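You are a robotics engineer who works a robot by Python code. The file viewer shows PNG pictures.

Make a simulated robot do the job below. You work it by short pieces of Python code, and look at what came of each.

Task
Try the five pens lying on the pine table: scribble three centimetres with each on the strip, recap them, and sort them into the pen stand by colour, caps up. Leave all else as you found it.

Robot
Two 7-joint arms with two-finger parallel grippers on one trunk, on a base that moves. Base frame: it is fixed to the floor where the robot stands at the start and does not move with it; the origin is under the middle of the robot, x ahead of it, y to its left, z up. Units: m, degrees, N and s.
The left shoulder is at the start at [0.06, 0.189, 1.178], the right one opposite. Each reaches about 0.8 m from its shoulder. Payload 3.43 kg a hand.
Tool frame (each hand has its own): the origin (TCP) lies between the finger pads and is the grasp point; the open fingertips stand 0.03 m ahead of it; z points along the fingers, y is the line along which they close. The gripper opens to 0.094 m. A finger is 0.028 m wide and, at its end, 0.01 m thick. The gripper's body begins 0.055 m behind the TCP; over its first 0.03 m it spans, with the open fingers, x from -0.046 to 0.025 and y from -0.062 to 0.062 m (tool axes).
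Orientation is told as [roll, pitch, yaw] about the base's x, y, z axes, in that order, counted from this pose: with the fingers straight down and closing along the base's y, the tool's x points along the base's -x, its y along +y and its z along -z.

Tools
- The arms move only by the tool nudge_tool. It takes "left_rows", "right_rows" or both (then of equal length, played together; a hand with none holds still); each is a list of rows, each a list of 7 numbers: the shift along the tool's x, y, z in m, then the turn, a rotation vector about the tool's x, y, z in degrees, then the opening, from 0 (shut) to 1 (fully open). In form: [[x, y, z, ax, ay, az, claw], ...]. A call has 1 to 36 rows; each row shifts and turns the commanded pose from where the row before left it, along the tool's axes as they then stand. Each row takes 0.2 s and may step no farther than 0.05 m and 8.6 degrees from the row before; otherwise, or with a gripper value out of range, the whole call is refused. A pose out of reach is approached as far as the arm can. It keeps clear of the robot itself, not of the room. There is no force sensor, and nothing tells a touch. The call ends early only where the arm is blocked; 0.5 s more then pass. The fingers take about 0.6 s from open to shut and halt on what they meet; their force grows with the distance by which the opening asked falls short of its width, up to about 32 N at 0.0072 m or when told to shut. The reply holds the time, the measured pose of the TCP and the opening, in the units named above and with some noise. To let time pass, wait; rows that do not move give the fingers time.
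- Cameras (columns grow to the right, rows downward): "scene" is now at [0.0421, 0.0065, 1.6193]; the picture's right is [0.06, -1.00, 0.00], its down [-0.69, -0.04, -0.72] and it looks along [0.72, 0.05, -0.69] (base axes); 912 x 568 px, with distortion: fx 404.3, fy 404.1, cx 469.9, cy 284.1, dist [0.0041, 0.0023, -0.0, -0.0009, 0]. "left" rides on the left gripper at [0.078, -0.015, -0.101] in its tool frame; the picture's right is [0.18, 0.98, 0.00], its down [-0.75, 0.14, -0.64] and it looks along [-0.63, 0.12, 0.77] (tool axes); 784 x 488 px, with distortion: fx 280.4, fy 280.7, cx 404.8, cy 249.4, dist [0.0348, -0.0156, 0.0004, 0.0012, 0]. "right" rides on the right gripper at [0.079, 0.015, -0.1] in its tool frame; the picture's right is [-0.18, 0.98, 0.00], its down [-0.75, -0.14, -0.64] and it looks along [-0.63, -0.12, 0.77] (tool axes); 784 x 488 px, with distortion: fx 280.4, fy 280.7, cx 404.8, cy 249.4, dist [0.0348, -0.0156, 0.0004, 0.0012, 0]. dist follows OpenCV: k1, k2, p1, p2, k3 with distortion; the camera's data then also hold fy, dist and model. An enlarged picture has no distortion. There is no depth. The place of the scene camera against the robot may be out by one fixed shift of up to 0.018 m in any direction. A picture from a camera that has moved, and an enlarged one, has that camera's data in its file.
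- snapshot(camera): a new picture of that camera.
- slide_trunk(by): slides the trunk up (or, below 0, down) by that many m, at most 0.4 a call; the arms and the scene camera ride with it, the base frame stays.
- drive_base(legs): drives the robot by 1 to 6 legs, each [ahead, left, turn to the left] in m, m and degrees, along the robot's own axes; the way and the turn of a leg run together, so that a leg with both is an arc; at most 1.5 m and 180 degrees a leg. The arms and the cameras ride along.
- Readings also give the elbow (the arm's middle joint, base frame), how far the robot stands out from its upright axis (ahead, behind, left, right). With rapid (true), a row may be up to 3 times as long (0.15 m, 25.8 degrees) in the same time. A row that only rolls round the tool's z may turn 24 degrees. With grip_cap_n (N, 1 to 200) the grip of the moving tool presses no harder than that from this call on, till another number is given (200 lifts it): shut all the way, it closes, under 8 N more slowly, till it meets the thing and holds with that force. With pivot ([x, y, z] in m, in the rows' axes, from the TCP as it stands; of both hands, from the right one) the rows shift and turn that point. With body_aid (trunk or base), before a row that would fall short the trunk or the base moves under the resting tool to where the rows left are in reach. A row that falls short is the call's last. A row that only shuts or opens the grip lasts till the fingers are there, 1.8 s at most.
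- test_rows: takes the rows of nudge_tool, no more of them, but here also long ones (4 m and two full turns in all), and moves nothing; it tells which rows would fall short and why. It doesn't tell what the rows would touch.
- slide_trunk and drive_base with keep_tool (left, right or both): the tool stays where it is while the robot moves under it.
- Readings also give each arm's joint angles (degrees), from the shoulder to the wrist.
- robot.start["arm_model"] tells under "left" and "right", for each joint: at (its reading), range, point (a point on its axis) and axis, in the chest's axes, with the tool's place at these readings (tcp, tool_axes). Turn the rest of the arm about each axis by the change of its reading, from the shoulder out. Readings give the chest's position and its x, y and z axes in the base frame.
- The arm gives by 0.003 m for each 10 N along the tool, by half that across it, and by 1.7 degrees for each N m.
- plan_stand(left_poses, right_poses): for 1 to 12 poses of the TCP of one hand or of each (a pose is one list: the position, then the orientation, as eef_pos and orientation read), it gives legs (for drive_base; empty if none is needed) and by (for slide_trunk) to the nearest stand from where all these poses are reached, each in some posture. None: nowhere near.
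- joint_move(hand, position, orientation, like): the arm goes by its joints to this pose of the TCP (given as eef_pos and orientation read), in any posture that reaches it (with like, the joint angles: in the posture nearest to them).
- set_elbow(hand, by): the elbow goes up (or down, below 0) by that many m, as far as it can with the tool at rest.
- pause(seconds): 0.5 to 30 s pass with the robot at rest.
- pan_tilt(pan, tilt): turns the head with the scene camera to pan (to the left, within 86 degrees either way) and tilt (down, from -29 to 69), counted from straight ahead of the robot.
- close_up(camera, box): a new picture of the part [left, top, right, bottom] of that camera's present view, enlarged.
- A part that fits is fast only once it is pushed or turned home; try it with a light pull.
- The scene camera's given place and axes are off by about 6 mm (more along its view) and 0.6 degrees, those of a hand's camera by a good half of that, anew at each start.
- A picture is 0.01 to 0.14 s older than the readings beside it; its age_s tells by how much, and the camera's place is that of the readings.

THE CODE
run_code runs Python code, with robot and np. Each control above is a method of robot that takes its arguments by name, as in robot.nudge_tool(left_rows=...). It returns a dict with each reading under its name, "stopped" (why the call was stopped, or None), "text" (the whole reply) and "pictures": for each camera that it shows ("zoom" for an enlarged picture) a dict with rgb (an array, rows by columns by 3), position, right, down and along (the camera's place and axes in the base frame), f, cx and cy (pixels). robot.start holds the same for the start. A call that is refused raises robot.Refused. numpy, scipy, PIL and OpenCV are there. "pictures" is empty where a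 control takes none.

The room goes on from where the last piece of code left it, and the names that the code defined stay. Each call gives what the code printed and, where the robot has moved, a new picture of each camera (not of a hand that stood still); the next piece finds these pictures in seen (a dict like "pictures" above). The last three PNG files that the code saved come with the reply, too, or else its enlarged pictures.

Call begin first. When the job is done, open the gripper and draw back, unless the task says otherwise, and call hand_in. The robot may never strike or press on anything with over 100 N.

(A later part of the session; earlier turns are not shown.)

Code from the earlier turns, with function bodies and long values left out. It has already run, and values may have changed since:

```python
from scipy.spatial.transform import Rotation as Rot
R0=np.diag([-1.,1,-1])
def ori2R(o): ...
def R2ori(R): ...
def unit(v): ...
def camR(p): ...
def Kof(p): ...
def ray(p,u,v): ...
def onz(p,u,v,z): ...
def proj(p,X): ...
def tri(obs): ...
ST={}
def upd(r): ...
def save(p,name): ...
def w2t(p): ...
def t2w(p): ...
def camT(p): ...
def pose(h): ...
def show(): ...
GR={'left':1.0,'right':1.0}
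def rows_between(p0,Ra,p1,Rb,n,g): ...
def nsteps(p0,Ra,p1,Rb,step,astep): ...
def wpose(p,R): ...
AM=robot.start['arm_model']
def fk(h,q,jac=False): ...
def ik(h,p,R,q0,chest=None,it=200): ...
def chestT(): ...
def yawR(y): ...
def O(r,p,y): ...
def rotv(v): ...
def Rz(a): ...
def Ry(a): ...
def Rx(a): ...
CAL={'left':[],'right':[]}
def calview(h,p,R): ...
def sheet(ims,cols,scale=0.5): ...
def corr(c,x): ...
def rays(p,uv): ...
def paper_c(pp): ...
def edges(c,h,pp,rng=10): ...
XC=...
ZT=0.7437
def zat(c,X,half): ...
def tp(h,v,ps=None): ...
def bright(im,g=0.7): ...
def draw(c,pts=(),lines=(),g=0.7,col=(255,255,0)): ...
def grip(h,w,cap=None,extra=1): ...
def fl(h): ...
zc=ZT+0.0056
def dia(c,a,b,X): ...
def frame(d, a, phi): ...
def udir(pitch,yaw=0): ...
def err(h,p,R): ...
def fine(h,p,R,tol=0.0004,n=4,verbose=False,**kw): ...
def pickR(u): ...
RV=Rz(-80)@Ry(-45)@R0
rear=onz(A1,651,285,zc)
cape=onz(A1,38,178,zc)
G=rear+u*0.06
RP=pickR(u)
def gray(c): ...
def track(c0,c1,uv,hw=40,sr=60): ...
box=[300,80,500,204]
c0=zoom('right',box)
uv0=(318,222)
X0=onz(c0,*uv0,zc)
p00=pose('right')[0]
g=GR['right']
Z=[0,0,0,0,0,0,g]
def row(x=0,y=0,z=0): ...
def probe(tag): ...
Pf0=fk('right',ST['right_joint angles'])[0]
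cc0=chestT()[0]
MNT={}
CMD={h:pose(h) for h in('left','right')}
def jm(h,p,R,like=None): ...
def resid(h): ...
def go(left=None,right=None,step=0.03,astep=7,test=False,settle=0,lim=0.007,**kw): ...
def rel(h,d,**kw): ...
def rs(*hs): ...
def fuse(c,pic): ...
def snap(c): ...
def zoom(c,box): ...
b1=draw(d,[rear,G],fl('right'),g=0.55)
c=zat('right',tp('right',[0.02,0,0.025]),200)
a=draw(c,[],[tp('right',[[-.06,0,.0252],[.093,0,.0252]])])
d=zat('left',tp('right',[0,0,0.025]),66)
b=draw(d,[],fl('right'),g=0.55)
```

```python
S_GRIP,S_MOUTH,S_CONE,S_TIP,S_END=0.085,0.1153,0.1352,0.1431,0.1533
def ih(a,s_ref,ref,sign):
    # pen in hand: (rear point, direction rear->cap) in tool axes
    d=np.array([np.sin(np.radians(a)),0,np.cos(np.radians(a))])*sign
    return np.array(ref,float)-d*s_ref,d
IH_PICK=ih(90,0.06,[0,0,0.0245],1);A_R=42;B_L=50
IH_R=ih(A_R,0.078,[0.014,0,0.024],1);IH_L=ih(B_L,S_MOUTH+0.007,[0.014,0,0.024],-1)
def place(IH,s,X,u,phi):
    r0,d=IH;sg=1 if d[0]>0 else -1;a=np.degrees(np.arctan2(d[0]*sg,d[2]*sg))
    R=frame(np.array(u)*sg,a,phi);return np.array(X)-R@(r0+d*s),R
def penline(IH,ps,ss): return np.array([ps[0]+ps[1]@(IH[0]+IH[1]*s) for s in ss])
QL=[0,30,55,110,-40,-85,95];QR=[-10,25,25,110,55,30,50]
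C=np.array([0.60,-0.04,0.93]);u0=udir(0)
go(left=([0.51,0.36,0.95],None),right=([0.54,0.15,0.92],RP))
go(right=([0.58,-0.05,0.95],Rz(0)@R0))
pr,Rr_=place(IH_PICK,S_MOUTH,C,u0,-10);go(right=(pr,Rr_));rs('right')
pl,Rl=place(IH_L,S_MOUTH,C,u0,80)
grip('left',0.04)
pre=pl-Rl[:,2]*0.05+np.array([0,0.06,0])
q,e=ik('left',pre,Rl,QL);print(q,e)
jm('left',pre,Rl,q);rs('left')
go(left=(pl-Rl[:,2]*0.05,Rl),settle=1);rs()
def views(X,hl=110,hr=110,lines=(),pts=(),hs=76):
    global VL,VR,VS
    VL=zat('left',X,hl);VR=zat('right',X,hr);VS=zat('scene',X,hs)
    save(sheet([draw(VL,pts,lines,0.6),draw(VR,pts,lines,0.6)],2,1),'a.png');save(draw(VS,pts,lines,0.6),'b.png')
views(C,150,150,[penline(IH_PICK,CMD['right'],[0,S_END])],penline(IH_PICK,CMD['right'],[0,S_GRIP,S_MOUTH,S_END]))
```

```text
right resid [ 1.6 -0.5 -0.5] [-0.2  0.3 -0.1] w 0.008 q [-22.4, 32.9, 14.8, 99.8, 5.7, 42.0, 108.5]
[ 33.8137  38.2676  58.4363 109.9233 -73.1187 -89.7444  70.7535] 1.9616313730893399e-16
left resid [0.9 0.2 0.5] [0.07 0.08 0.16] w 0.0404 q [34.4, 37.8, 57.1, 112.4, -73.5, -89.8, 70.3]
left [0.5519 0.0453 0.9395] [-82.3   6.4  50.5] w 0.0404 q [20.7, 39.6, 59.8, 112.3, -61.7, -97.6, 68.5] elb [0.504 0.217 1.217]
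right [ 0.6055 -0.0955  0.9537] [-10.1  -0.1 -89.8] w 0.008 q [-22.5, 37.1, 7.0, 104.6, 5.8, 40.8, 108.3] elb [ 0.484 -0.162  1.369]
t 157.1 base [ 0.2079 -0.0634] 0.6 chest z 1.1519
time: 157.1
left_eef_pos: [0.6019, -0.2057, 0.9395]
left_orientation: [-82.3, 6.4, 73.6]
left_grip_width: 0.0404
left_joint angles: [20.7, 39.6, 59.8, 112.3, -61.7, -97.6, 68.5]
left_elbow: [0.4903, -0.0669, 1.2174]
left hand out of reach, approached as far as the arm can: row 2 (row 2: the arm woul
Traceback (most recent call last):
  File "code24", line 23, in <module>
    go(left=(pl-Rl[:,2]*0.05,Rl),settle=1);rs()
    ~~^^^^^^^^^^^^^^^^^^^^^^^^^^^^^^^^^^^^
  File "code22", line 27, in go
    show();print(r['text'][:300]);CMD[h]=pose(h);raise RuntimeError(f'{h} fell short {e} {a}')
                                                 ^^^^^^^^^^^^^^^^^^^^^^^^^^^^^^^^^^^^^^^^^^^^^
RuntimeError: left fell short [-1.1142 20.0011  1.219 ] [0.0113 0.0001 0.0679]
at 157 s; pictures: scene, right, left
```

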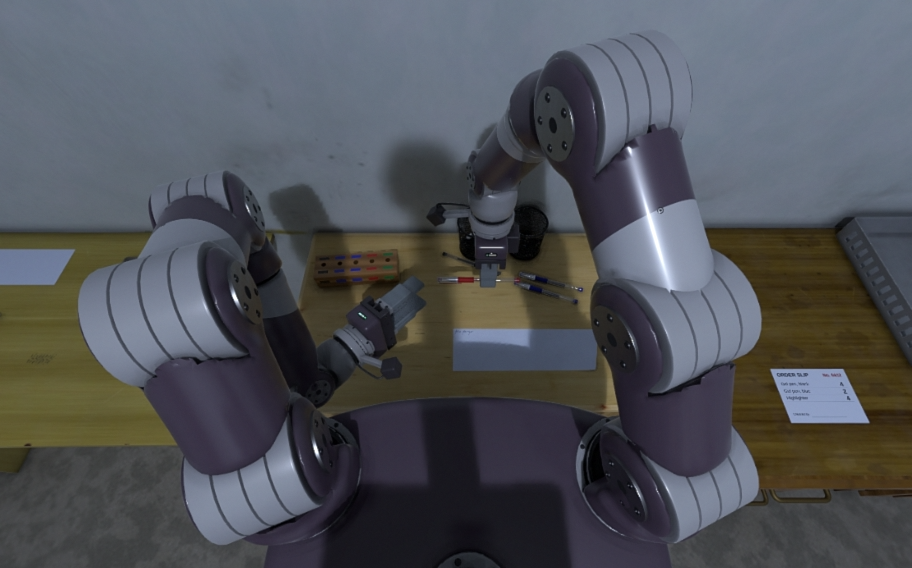

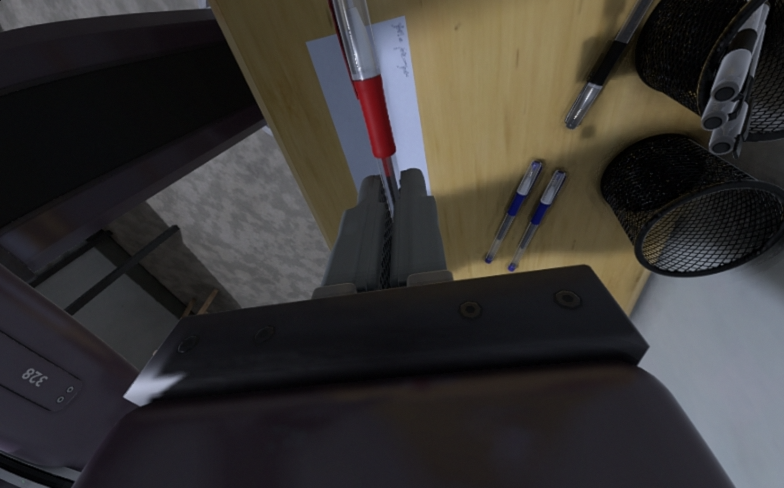

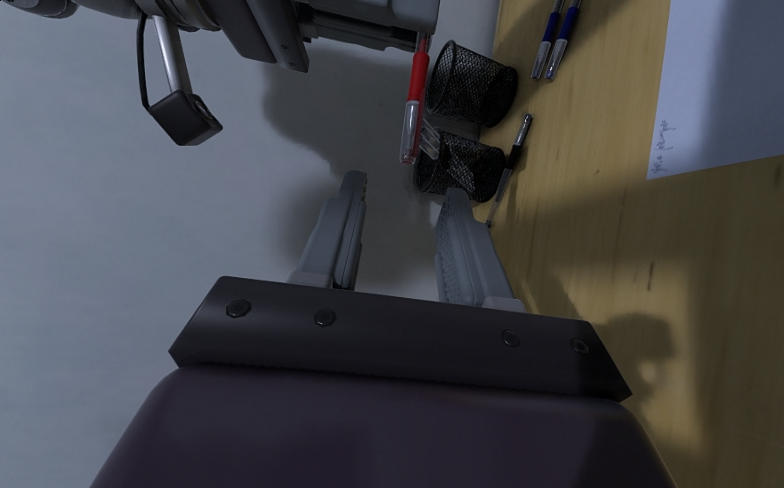

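```python
go(left=(pl,Rl),test=True)
C=np.array([0.65,-0.04,0.93])
pr,Rr_=place(IH_PICK,S_MOUTH,C,u0,-5);pl,Rl=place(IH_L,S_MOUTH,C,u0,78)
print(ik('right',pr,Rr_,ST['right_joint angles']),ik('left',pl,Rl,QL))
go(right=(pr,Rr_))
pre=pl-Rl[:,2]*0.05
jm('left',pre+np.array([0,0.02,0]),Rl,ik('left',pre,Rl,QL)[0])
go(left=(pre,Rl),settle=1);rs()
def views(X,hl=110,hr=110,lines=(),pts=(),hs=76):
    global VL,VR,VS
    VL=zat('left',X,hl);VR=zat('right',X,hr);VS=zat('scene',X,hs)
    save(sheet([draw(VL,pts,lines,0.6),draw(VR,pts,lines,0.6)],2,1),'a.png');save(draw(VS,pts,lines,0.6),'b.png')
views(C,150,150,[penline(IH_PICK,CMD['right'],[0,S_END])],penline(IH_PICK,CMD['right'],[0,S_GRIP,S_MOUTH,S_END]))
```

```text
every row is in reach
(array([-20.8175,  38.7978,   9.2954,  95.7115,   2.8938,  40.8766, 109.2497]), np.float64(2.416060599115787e-16)) (array([ -0.7215,  35.5183,  58.369 ,  99.2608, -39.9741, -90.8324,  89.2209]), np.float64(2.6108161502396717e-16))
left resid [-1.6  0.3  1.1] [-0.12  0.04  0.18] w 0.0404 q [9.1, 36.0, 56.1, 109.4, -49.6, -94.9, 81.3]
right resid [ 0.5  0.9 -1.4] [-0.1  0.1  0.2] w 0.008 q [-21.0, 40.6, 5.2, 97.8, 2.6, 41.2, 109.5]
at 160 s; pictures: scene, right, left, a.png, b.png
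```

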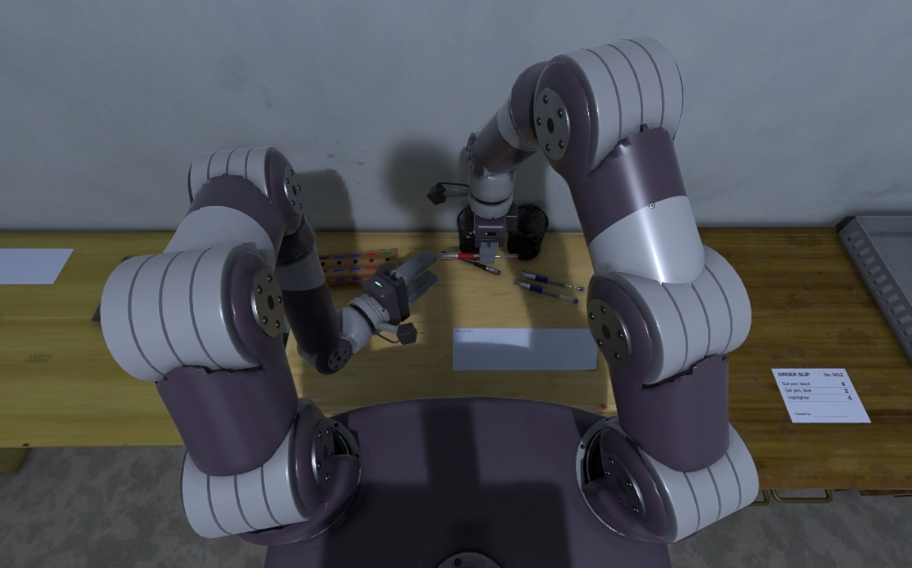

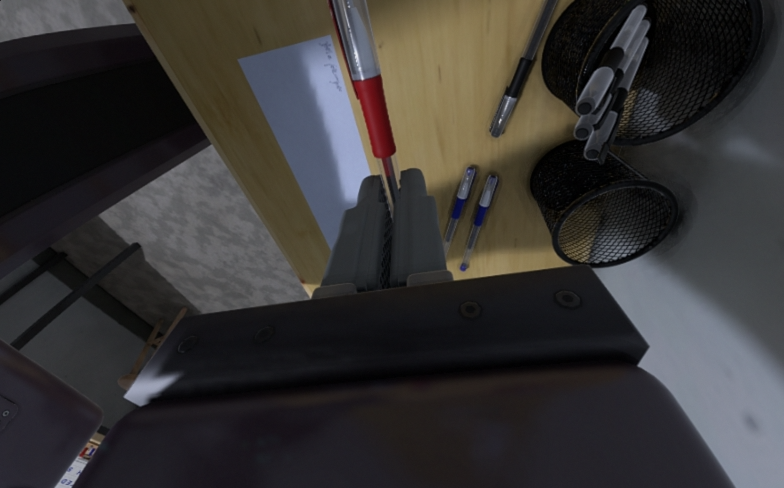

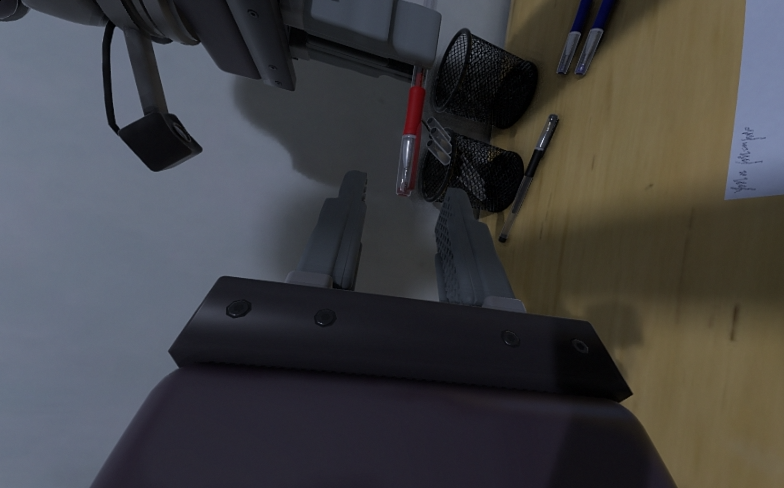

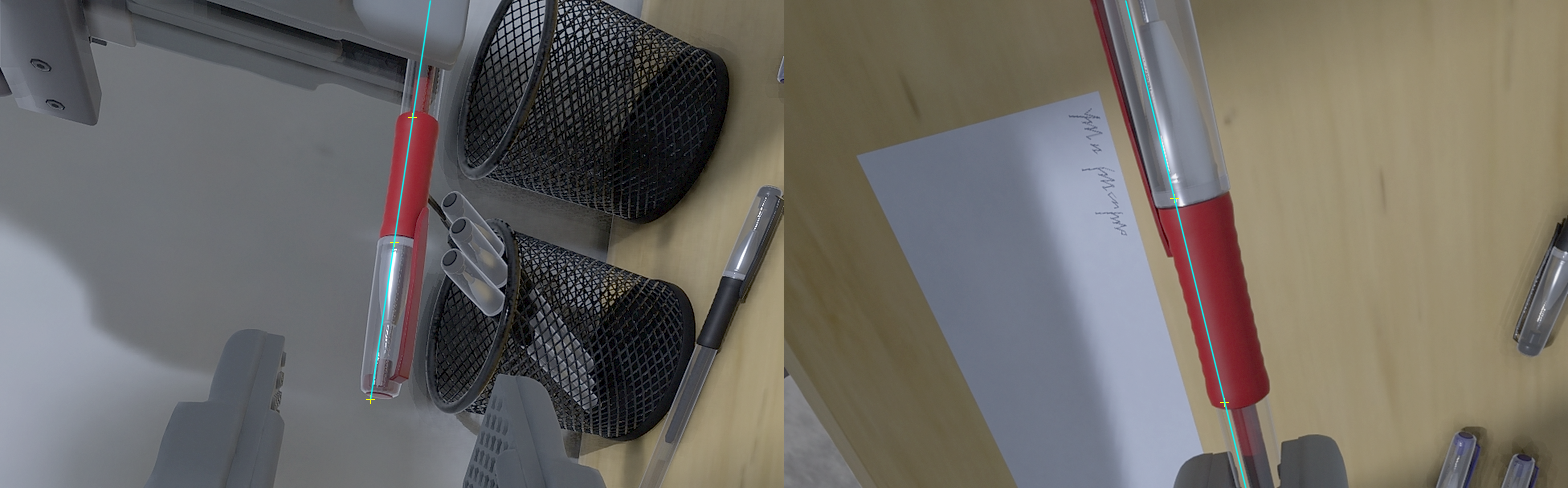

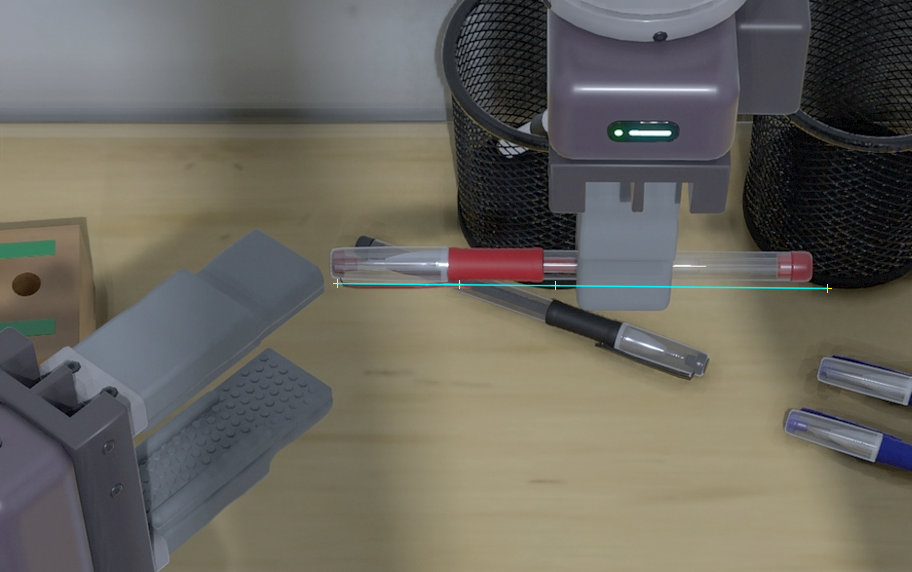

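```python
def marg(h,q):
    rg=np.array(AM[h]['range']);return min((q-rg[:,0]).min(),(rg[:,1]-q).min())
res_=[]
for cx in(0.56,0.60,0.64):
 for cy in(-0.06,-0.14):
  for cz in(0.93,1.0):
   for yaw in(0,-25,-45):
    for pit in(0,-15):
     for fr in(-20,-30,-40):
      u=udir(pit,yaw);X=np.array([cx,cy,cz])
      a=place(IH_PICK,S_MOUTH,X,u,fr);b=place(IH_L,S_MOUTH,X,u,fr+122)
      wr=b[0]-b[1][:,2]*0.205
      if wr[0]<0.46: continue
      q1,e1=ik('right',*a,[-20,30,15,105,0,40,100],it=60)
      if e1>1e-3: continue
      q2,e2=ik('left',*b,QL,it=60)
      if e2>1e-3: continue
      res_.append((min(marg('right',q1),marg('left',q2)),X,yaw,pit,fr,q1.round(),q2.round(),wr))
res_.sort(key=lambda t:-t[0])
for t in res_[:8]: print(t)
c=zat('left',C+u0*0.015,66);save(draw(c,g=0.6),'a.png')
```

```text
(np.float64(25.750529480745243), array([ 0.56, -0.06,  0.93]), -45, -15, -20, array([-12.,  15.,  34., 119.,  69.,  27.,  79.]), array([  9.,  45.,  51.,  84., -96., -89.,  71.]), array([0.5639, 0.1741, 0.9393]))
(np.float64(25.184205416140372), array([ 0.6 , -0.06,  0.93]), -45, -15, -20, array([-10.,  23.,  26., 115.,  60.,  29.,  87.]), array([  8.,  49.,  46.,  78., -95., -90.,  78.]), array([0.6039, 0.1741, 0.9393]))
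(np.float64(25.093114552637914), array([ 0.56, -0.14,  0.93]), -45, -15, -20, array([  5.,  16.,  31., 122.,  57.,  29.,  73.]), array([ -7.,  45.,  52.,  83., -81., -89.,  71.]), array([0.5639, 0.0941, 0.9393]))
(np.float64(23.267217081922414), array([ 0.6 , -0.14,  0.93]), -45, -15, -20, array([  4.,  23.,  25., 116.,  51.,  32.,  81.]), array([ -6.,  49.,  48.,  77., -81., -88.,  78.]), array([0.6039, 0.0941, 0.9393]))
(np.float64(22.825405235124506), array([ 0.64, -0.06,  0.93]), -45, -15, -20, array([ -9.,  30.,  20., 109.,  52.,  32.,  95.]), array([  7.,  54.,  41.,  71., -94., -90.,  85.]), array([0.6439, 0.1741, 0.9393]))
(np.float64(21.25404606133796), array([ 0.56, -0.06,  0.93]), -25, -15, -20, array([-10.,  25.,  23., 115.,  46.,  34.,  81.]), array([  9.,  40.,  61.,  94., -76., -93.,  58.]), array([0.4836, 0.1613, 0.9393]))
(np.float64(19.957034210911658), array([ 0.56, -0.06,  1.  ]), -45, -15, -20, array([-12.,  10.,  20., 127.,  51.,  33.,  99.]), array([  9.,  32.,  48.,  95., -96., -90.,  75.]), array([0.5639, 0.1741, 1.0093]))
(np.float64(19.855068541937854), array([ 0.64, -0.14,  0.93]), -45, -15, -20, array([  4.,  29.,  20., 110.,  45.,  35.,  88.]), array([ -5.,  53.,  42.,  71., -82., -87.,  84.]), array([0.6439, 0.0941, 0.9393]))
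at 160 s; pictures: a.png
```

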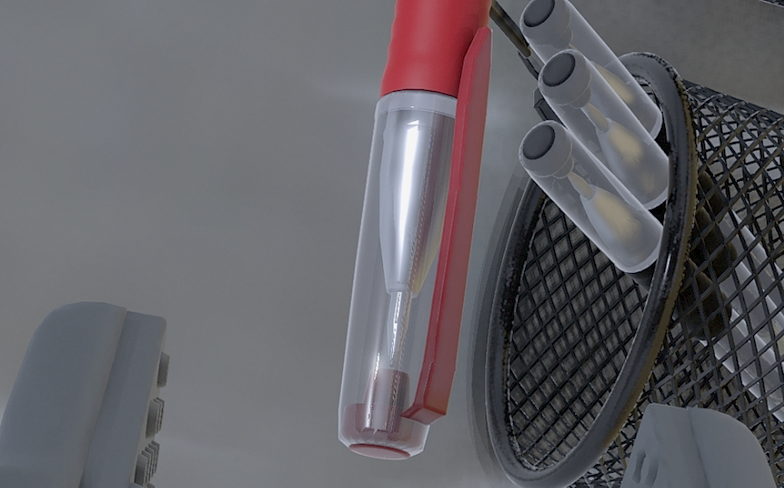

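```python
C=np.array([0.58,-0.08,0.94]);u1=udir(-15,-45)
pr,Rr_=place(IH_PICK,S_MOUTH,C,u1,-25);pl,Rl=place(IH_L,S_MOUTH,C,u1,102)
print(ik('right',pr,Rr_,ST['right_joint angles']),ik('left',pl,Rl,QL))
rel('left',[-0.02,0.08,0])
go(right=(pr,Rr_))
go(left=(pl-Rl[:,2]*0.12,Rl));go(left=(pl-Rl[:,2]*0.035,Rl),settle=1);rs()
views(C+u1*0.01,90,110,[penline(IH_PICK,CMD['right'],[0,S_END])]+fl('left'),penline(IH_PICK,CMD['right'],[0,S_GRIP,S_MOUTH,S_END]))
```

```text
(array([ -4.6958,  23.7831,  22.5903, 119.2675,  57.5308,  34.3264,  83.1975]), np.float64(1.1468974503892246e-16)) (array([  4.6019,  48.831 ,  41.5008,  88.2752, -91.7852, -89.2819,  72.2588]), np.float64(2.7960499572867923e-16))
left resid [ 0.7 -0.1  0.4] [-0.06  0.1   0.09] w 0.0404 q [10.8, 46.9, 44.5, 85.8, -97.9, -89.7, 73.6]
right resid [ 0.4  0.6 -1.2] [-0.13 -0.28  0.02] w 0.008 q [-4.9, 24.2, 21.1, 120.8, 58.6, 33.6, 82.0]
at 167 s; pictures: scene, right, left, a.png, b.png
```

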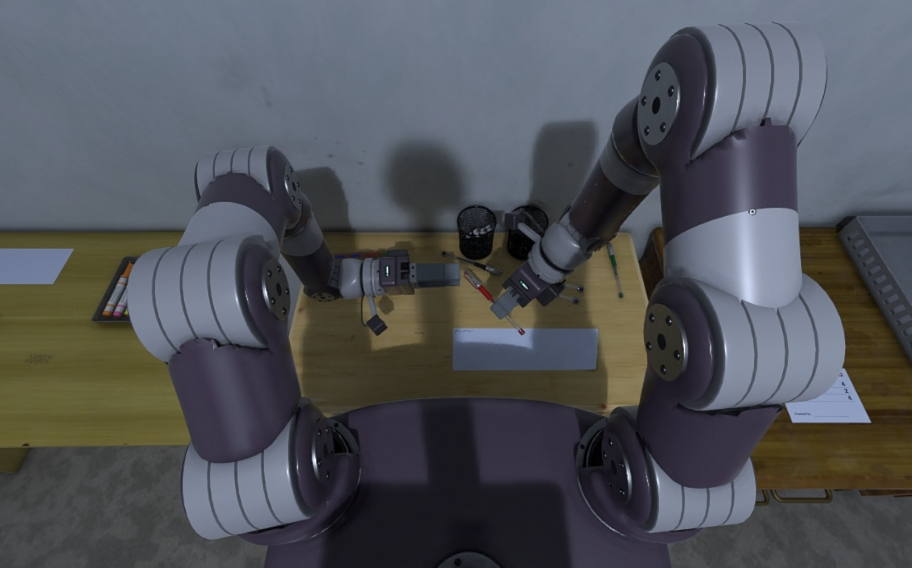

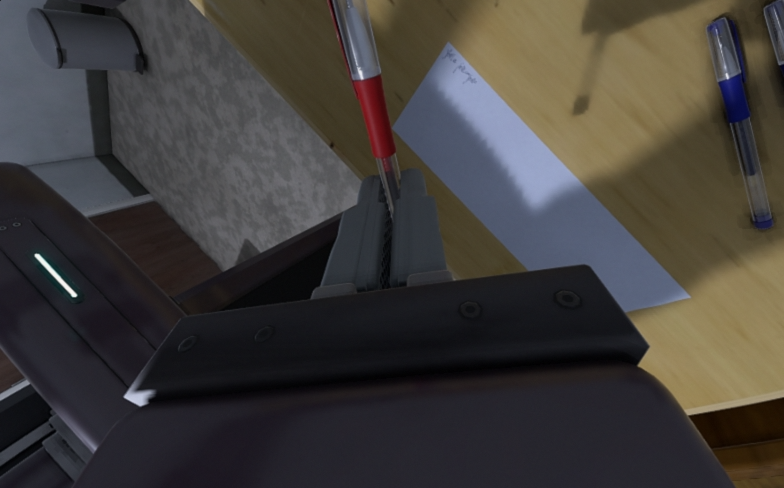

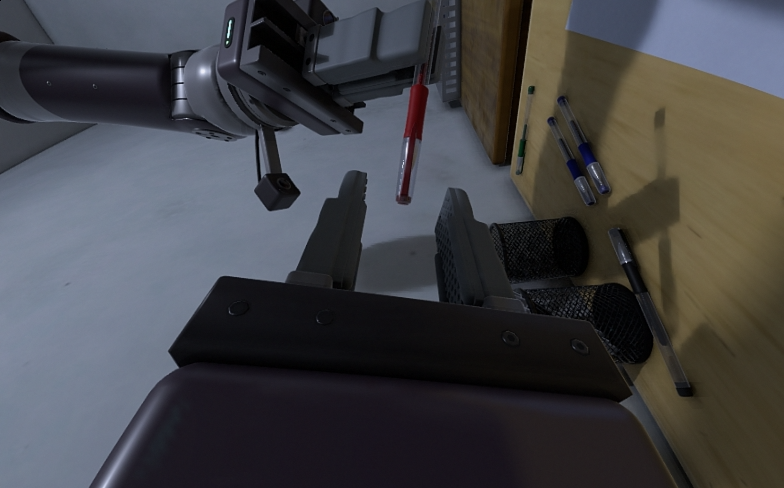

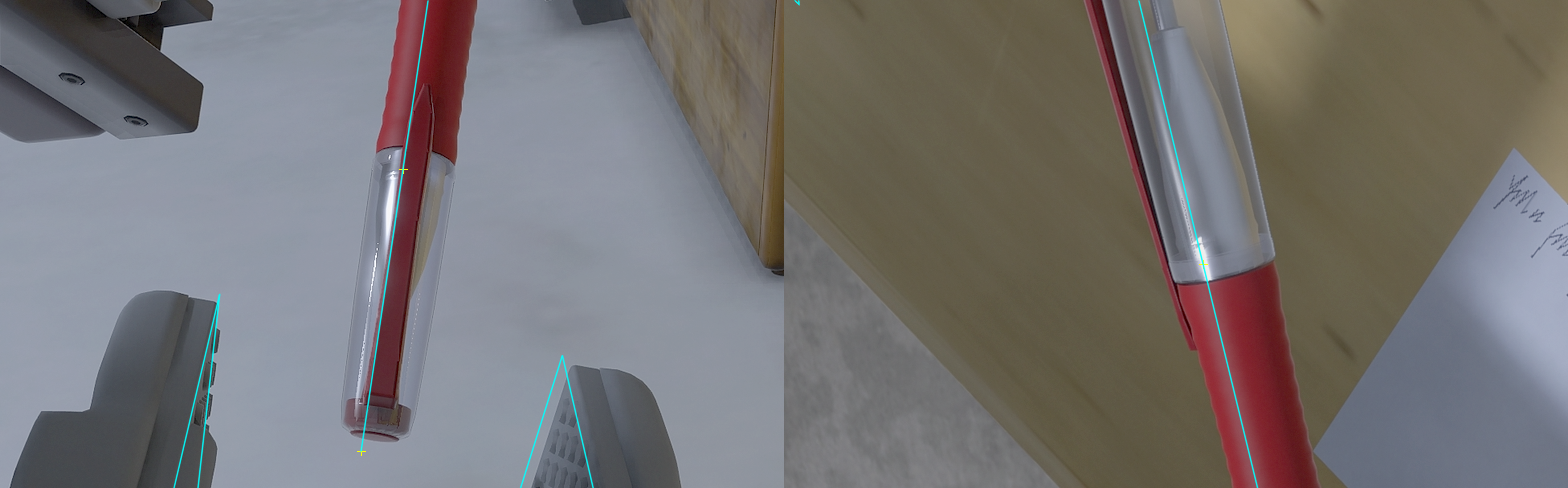

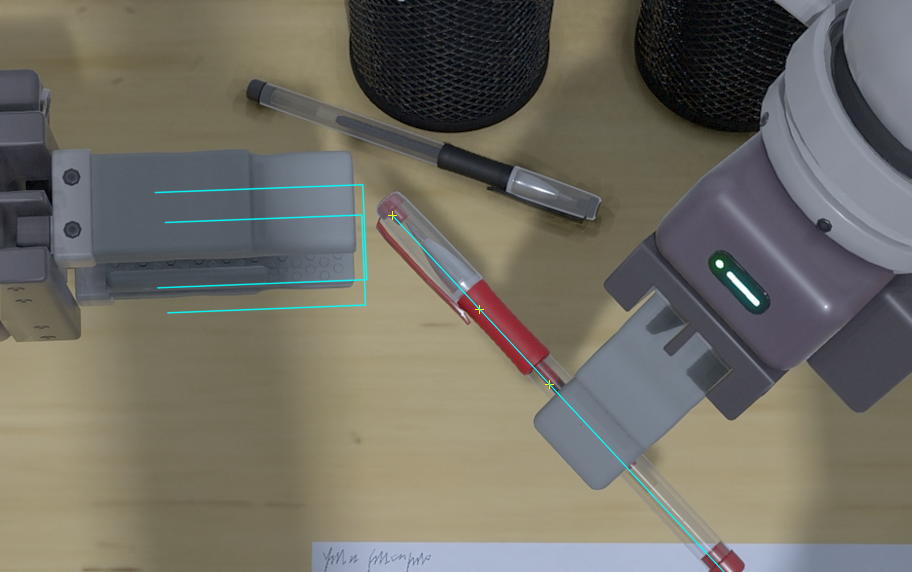

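```python
pl2=pl+Rl[:,1]*0.0015-u1*0.001
grip('left',0.022)
go(left=(pl2,Rl),step=0.01,settle=2);rs()
def inl(h,IH,ss,c): return penline(IH,c['tool'],ss)
def views2(X,IHR,hl=80,hr=80,scene=True,g=0.6):
    global VL,VR,VS
    VL=zat('left',X,hl);VR=zat('right',X,hr)
    a=draw(VL,inl('left',IH_L,[S_GRIP,S_MOUTH,S_END],VL),[inl('left',IH_L,[0,S_END],VL)],g)
    b=draw(VR,inl('right',IHR,[S_GRIP,S_MOUTH,S_TIP],VR),[inl('right',IHR,[0,S_END],VR)],g)
    ims=[a,b]
    save(sheet(ims,2,1),'a.png')
    if scene:
        VS=zat('scene',X,76);save(draw(VS,g=0.6)[60:-60,130:-130],'b.png')
views2(C,IH_PICK,100,110)
```

```text
left resid [-0.2 -0.4 -1.3] [-0.07  0.2  -0.11] w 0.0224 q [4.5, 47.1, 45.0, 86.1, -91.5, -89.4, 72.6]
right resid [ 0.5  0.3 -1.3] [-0.13 -0.28  0.02] w 0.008 q [-4.9, 24.2, 21.1, 120.8, 58.6, 33.6, 82.0]
at 169 s; pictures: scene, left, a.png, b.png
```

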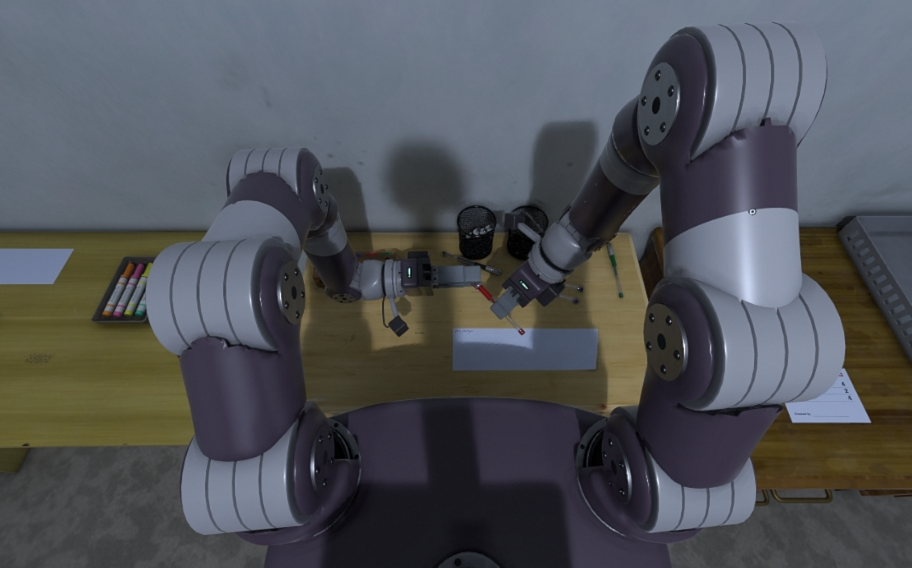

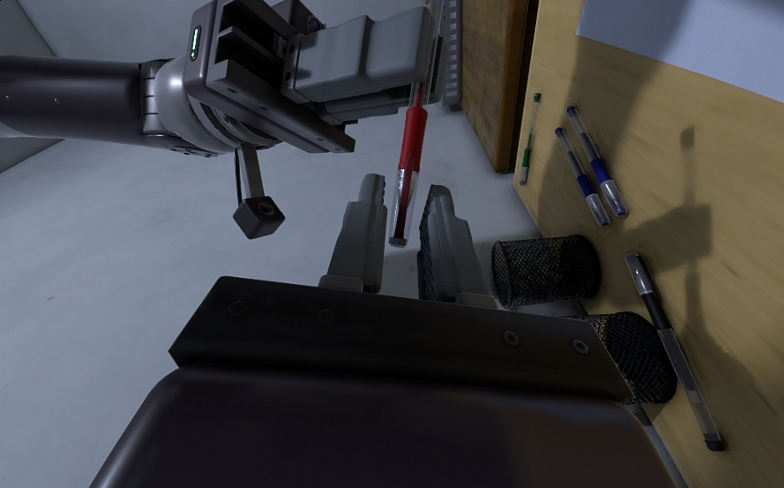

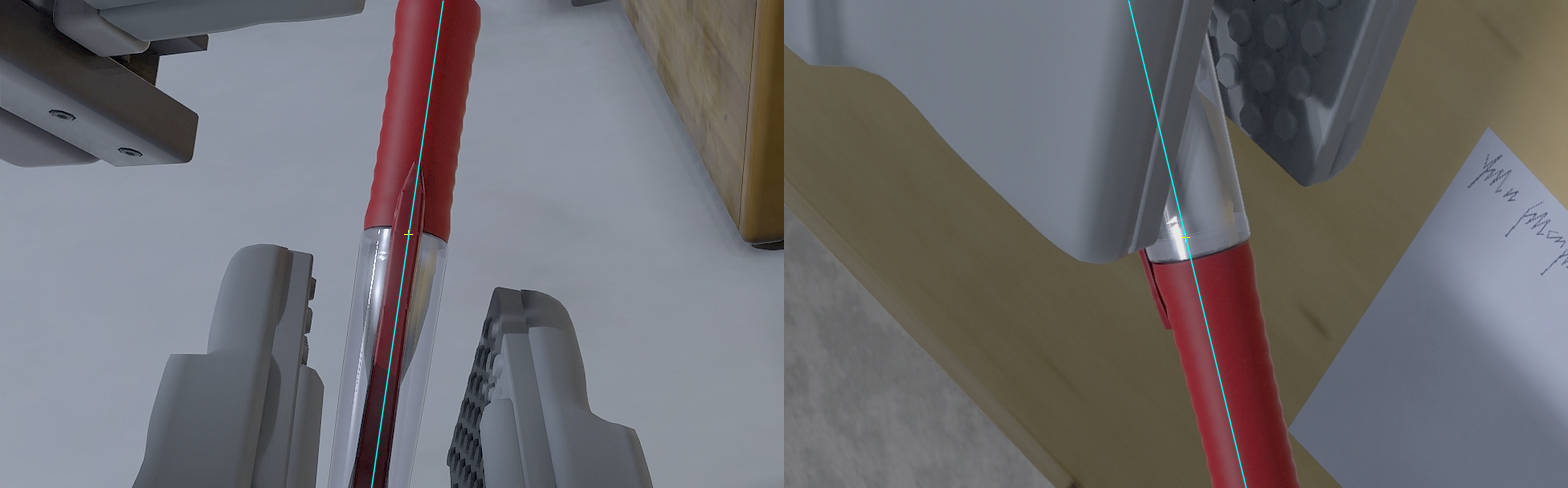

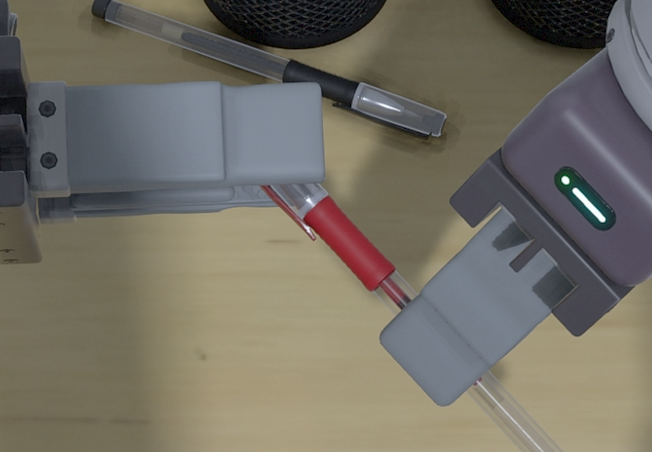

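```python
grip('left',0,cap=12);rs('left');grip('left',0,cap=200);rs()
grip('right',0.022);rs()
go(right=(CMD['right'][0]-CMD['right'][1][:,2]*0.05,None),step=0.015);rs('right')
views2(C,IH_PICK,100,110)
for yaw,pit,fl_,fr in((-25,10,65,0),(-25,15,60,-5),(-15,12,60,0),(-35,10,70,0)):
    X=np.array([0.60,-0.05,0.93]);u=udir(pit,yaw)
    a=place(IH_R,S_MOUTH,X,u,fr);b=place(IH_L,S_MOUTH,X,u,fl_)
    print(yaw,pit,ik('right',*a,QR)[0].round(),ik('right',a[0]-u*0.045,a[1],QR)[0].round(),ik('left',*b,QL)[0].round(),b[0]-b[1][:,2]*0.205)
```

```text
left resid [-0.5 -0.3 -0.8] [-0.05 -0.09  0.09] w 0.0097 q [4.5, 47.1, 45.0, 86.2, -91.6, -89.5, 72.4]
left resid [-0.6 -0.1 -1.2] [-0.25 -0.01  0.13] w 0.0101 q [4.5, 47.2, 45.0, 86.1, -91.6, -89.5, 72.5]
right resid [ 0.   1.7 -2.1] [-0.27 -0.27 -0.  ] w 0.008 q [-5.0, 24.3, 21.1, 120.8, 58.5, 33.5, 82.3]
left resid [-0.7 -0.2 -1.7] [-0.15 -0.    0.06] w 0.0101 q [4.5, 47.2, 45.0, 86.1, -91.6, -89.5, 72.4]
right resid [ 0.1  1.9 -1.6] [-0.14 -0.14 -0.15] w 0.0218 q [-4.9, 24.4, 21.0, 120.7, 58.4, 33.8, 82.5]
right resid [ 0.1  2.4 -0.3] [-0.07 -0.07 -0.13] w 0.0218 q [-0.7, 20.0, 15.1, 123.0, 46.9, 39.7, 91.7]
-25 10 [ -7.   5.  51. 113. 109.  33.  17.] [  3.   4.  48. 120. 103.  35.  13.] [  9.  47.  37. 104. -78. -79. 107.] [0.5371 0.172  0.9706]
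-25 15 [ -8.   9.  43. 114.  95.  29.  35.] [  0.   7.  40. 121.  90.  31.  32.] [ 10.  50.  32. 105. -81. -79. 114.] [0.5458 0.1748 0.9677]
-15 12 [ -5.  13.  41. 112.  91.  33.  24.] [  4.  13.  37. 117.  84.  35.  22.] [  8.  42.  43. 107. -68. -80. 108.] [0.507  0.1598 0.9771]
-35 10 [-12.  -1.  57. 114. 127.  31.  12.] [ -3.  -4.  55. 123. 122.  35.   8.] [ 10.  53.  30. 100. -88. -82. 108.] [0.5707 0.1808 0.9574]
at 173 s; pictures: scene, right, left, a.png, b.png
```

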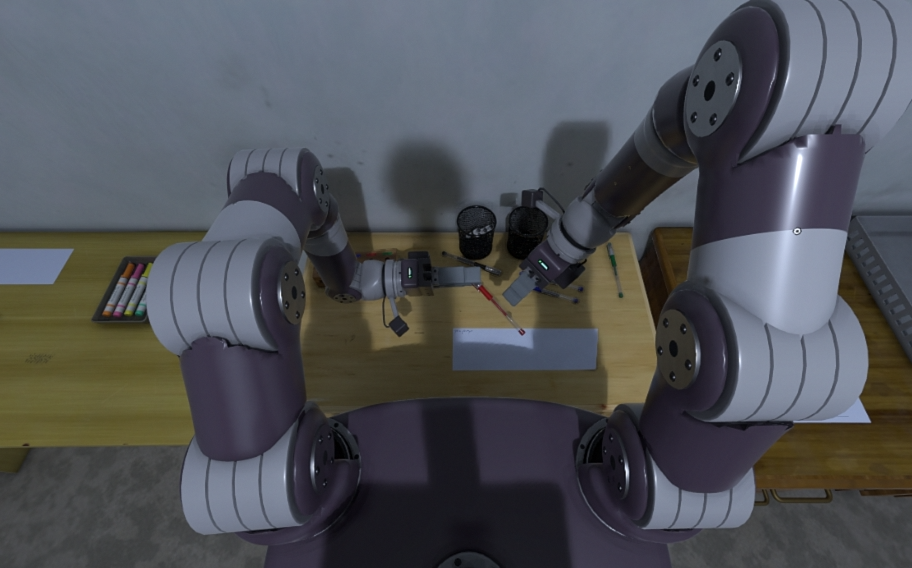

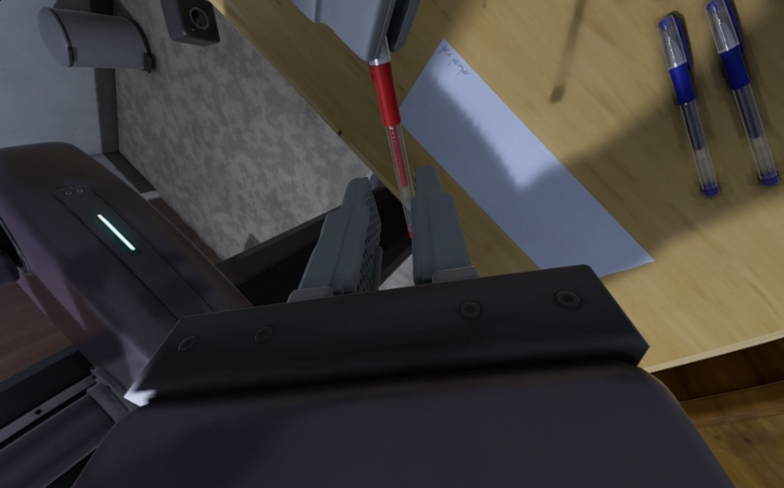

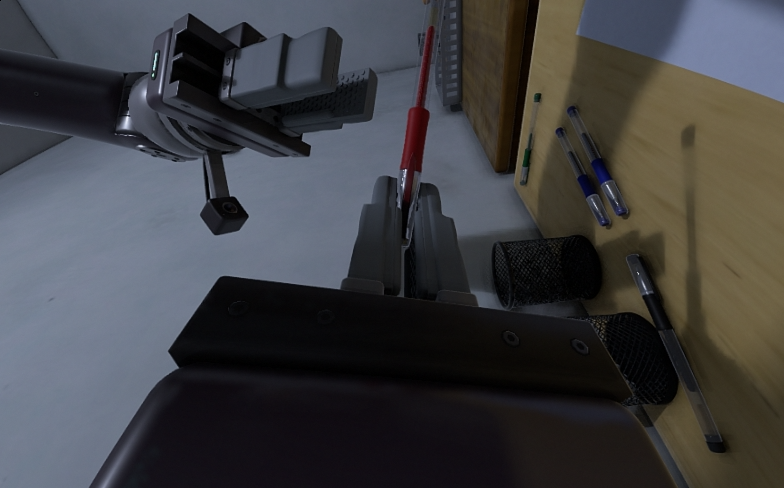

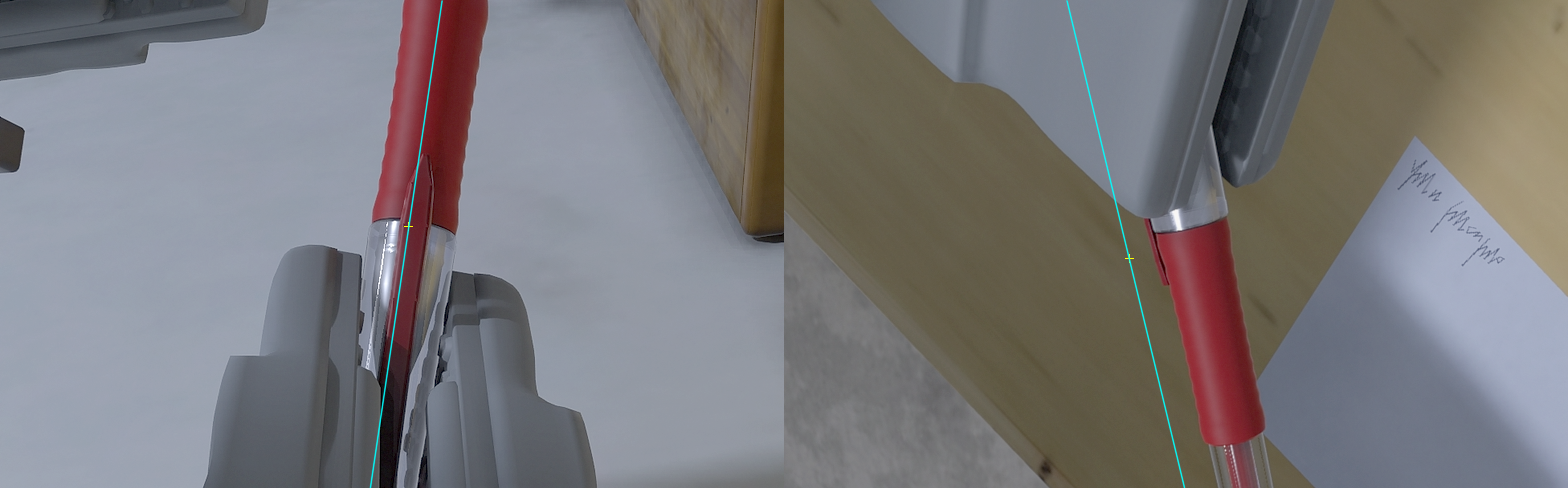

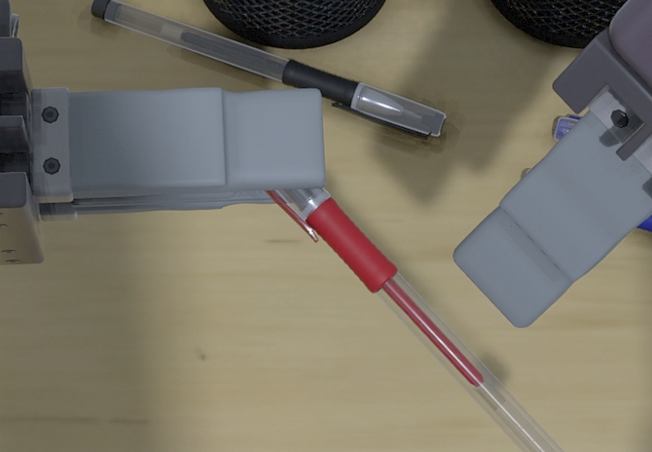

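```python
C2=np.array([0.62,-0.05,0.93]);u2=udir(12,-10)
PL2=place(IH_L,S_MOUTH,C2,u2,62);PR2=place(IH_R,S_MOUTH,C2,u2,-5)
print(ik('right',*PR2,QR)[0].round(),ik('left',*PL2,QL)[0].round())
def nR(IH,R):
    d=IH[1]*(1 if IH[1][0]>0 else -1);return R@np.array([d[2],0,-d[0]])
n2=nR(IH_R,PR2[1])
grip('right',0.03)
rel('right',[0,-0.03,0.05])
go(right=(PR2[0]+n2*0.08+np.array([0,-0.02,0]),PR2[1]))
jm('right',PR2[0]+n2*0.07,PR2[1],ST['right_joint angles'])
go(left=PL2)
go(right=(PR2[0]+n2*0.03,PR2[1]),settle=1);rs()
X=C2-u2*0.04
VL=zat('left',X,150);VR=zat('right',X,150)
ln=penline(IH_L,CMD['left'],[0,S_GRIP,S_MOUTH,S_END])
save(sheet([draw(VL,ln,[ln],0.6),draw(VR,ln,[ln],0.6)],2,1),'a.png')
```

```text
[ -3.  25.  28. 109.  74.  37.  38.] [  6.  41.  46. 105. -61. -83. 107.]
left resid [ 0.4 -0.1  0.7] [-0.29  0.24  0.11] w 0.0098 q [5.4, 41.2, 45.3, 106.0, -60.3, -83.6, 106.8]
right resid [ 0.8 -1.  -0.6] [-0.03 -0.1  -0.2 ] w 0.0298 q [-3.7, 22.9, 22.7, 112.6, 69.8, 38.5, 44.4]
at 180 s; pictures: scene, right, left, a.png
```

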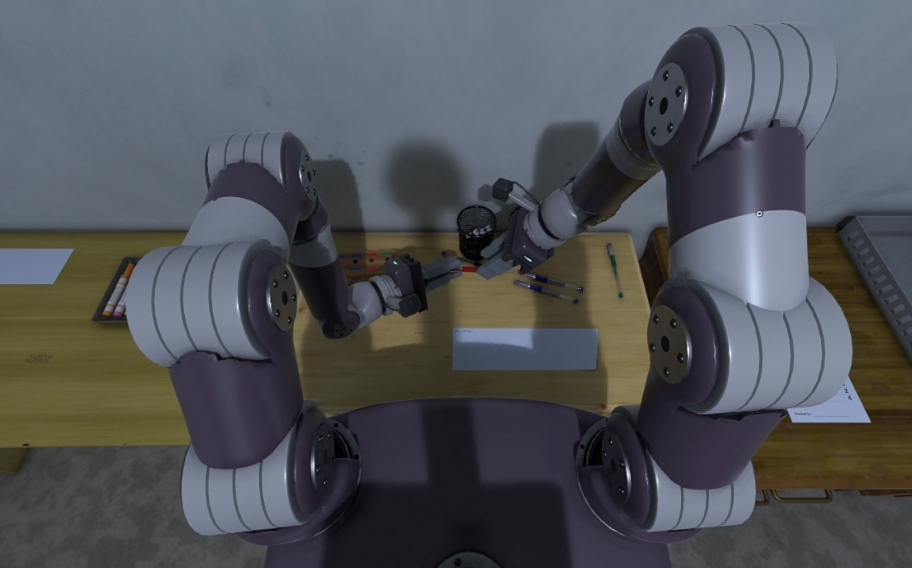

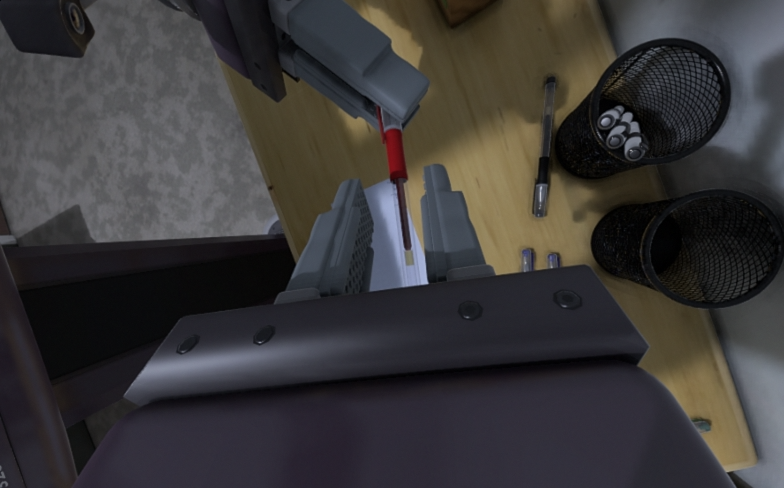

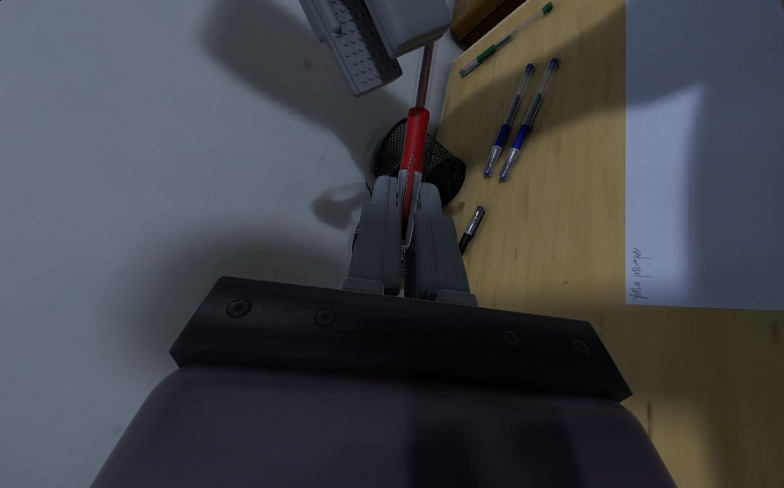

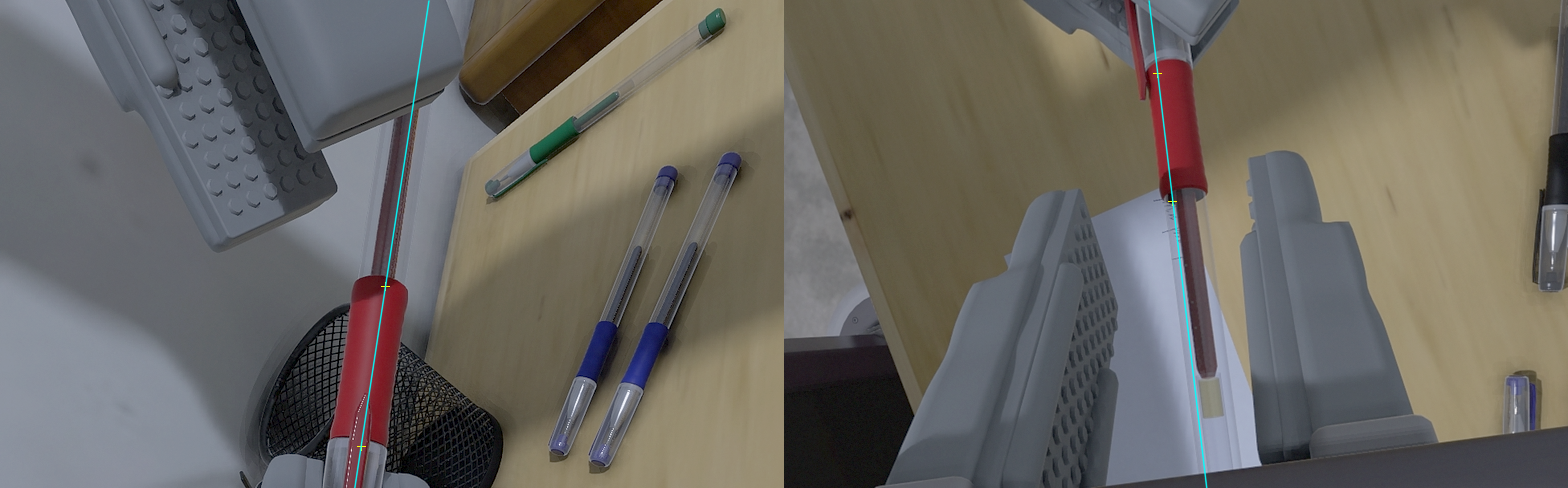

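```python
YOFF={'right':0.0015,'left':0.0003}
def inl(h,IH,ss,c): return penline((IH[0]+np.array([0,YOFF[h],0]),IH[1]),c['tool'],ss)
go(right=(PR2[0]+PR2[1][:,1]*0.0013+u2*0.002,PR2[1]),step=0.01,settle=2);rs()
views2(C2-u2*0.035,IH_R,130,130)
```

```text
left resid [ 0.6 -0.3  0.7] [-0.29  0.24  0.11] w 0.0098 q [5.4, 41.2, 45.3, 106.0, -60.3, -83.6, 106.8]
right resid [-0.9 -0.6 -0.4] [-0.03 -0.1  -0.3 ] w 0.0298 q [-3.3, 25.7, 26.4, 110.3, 74.7, 37.3, 37.6]
at 181 s; pictures: scene, right, a.png, b.png
```

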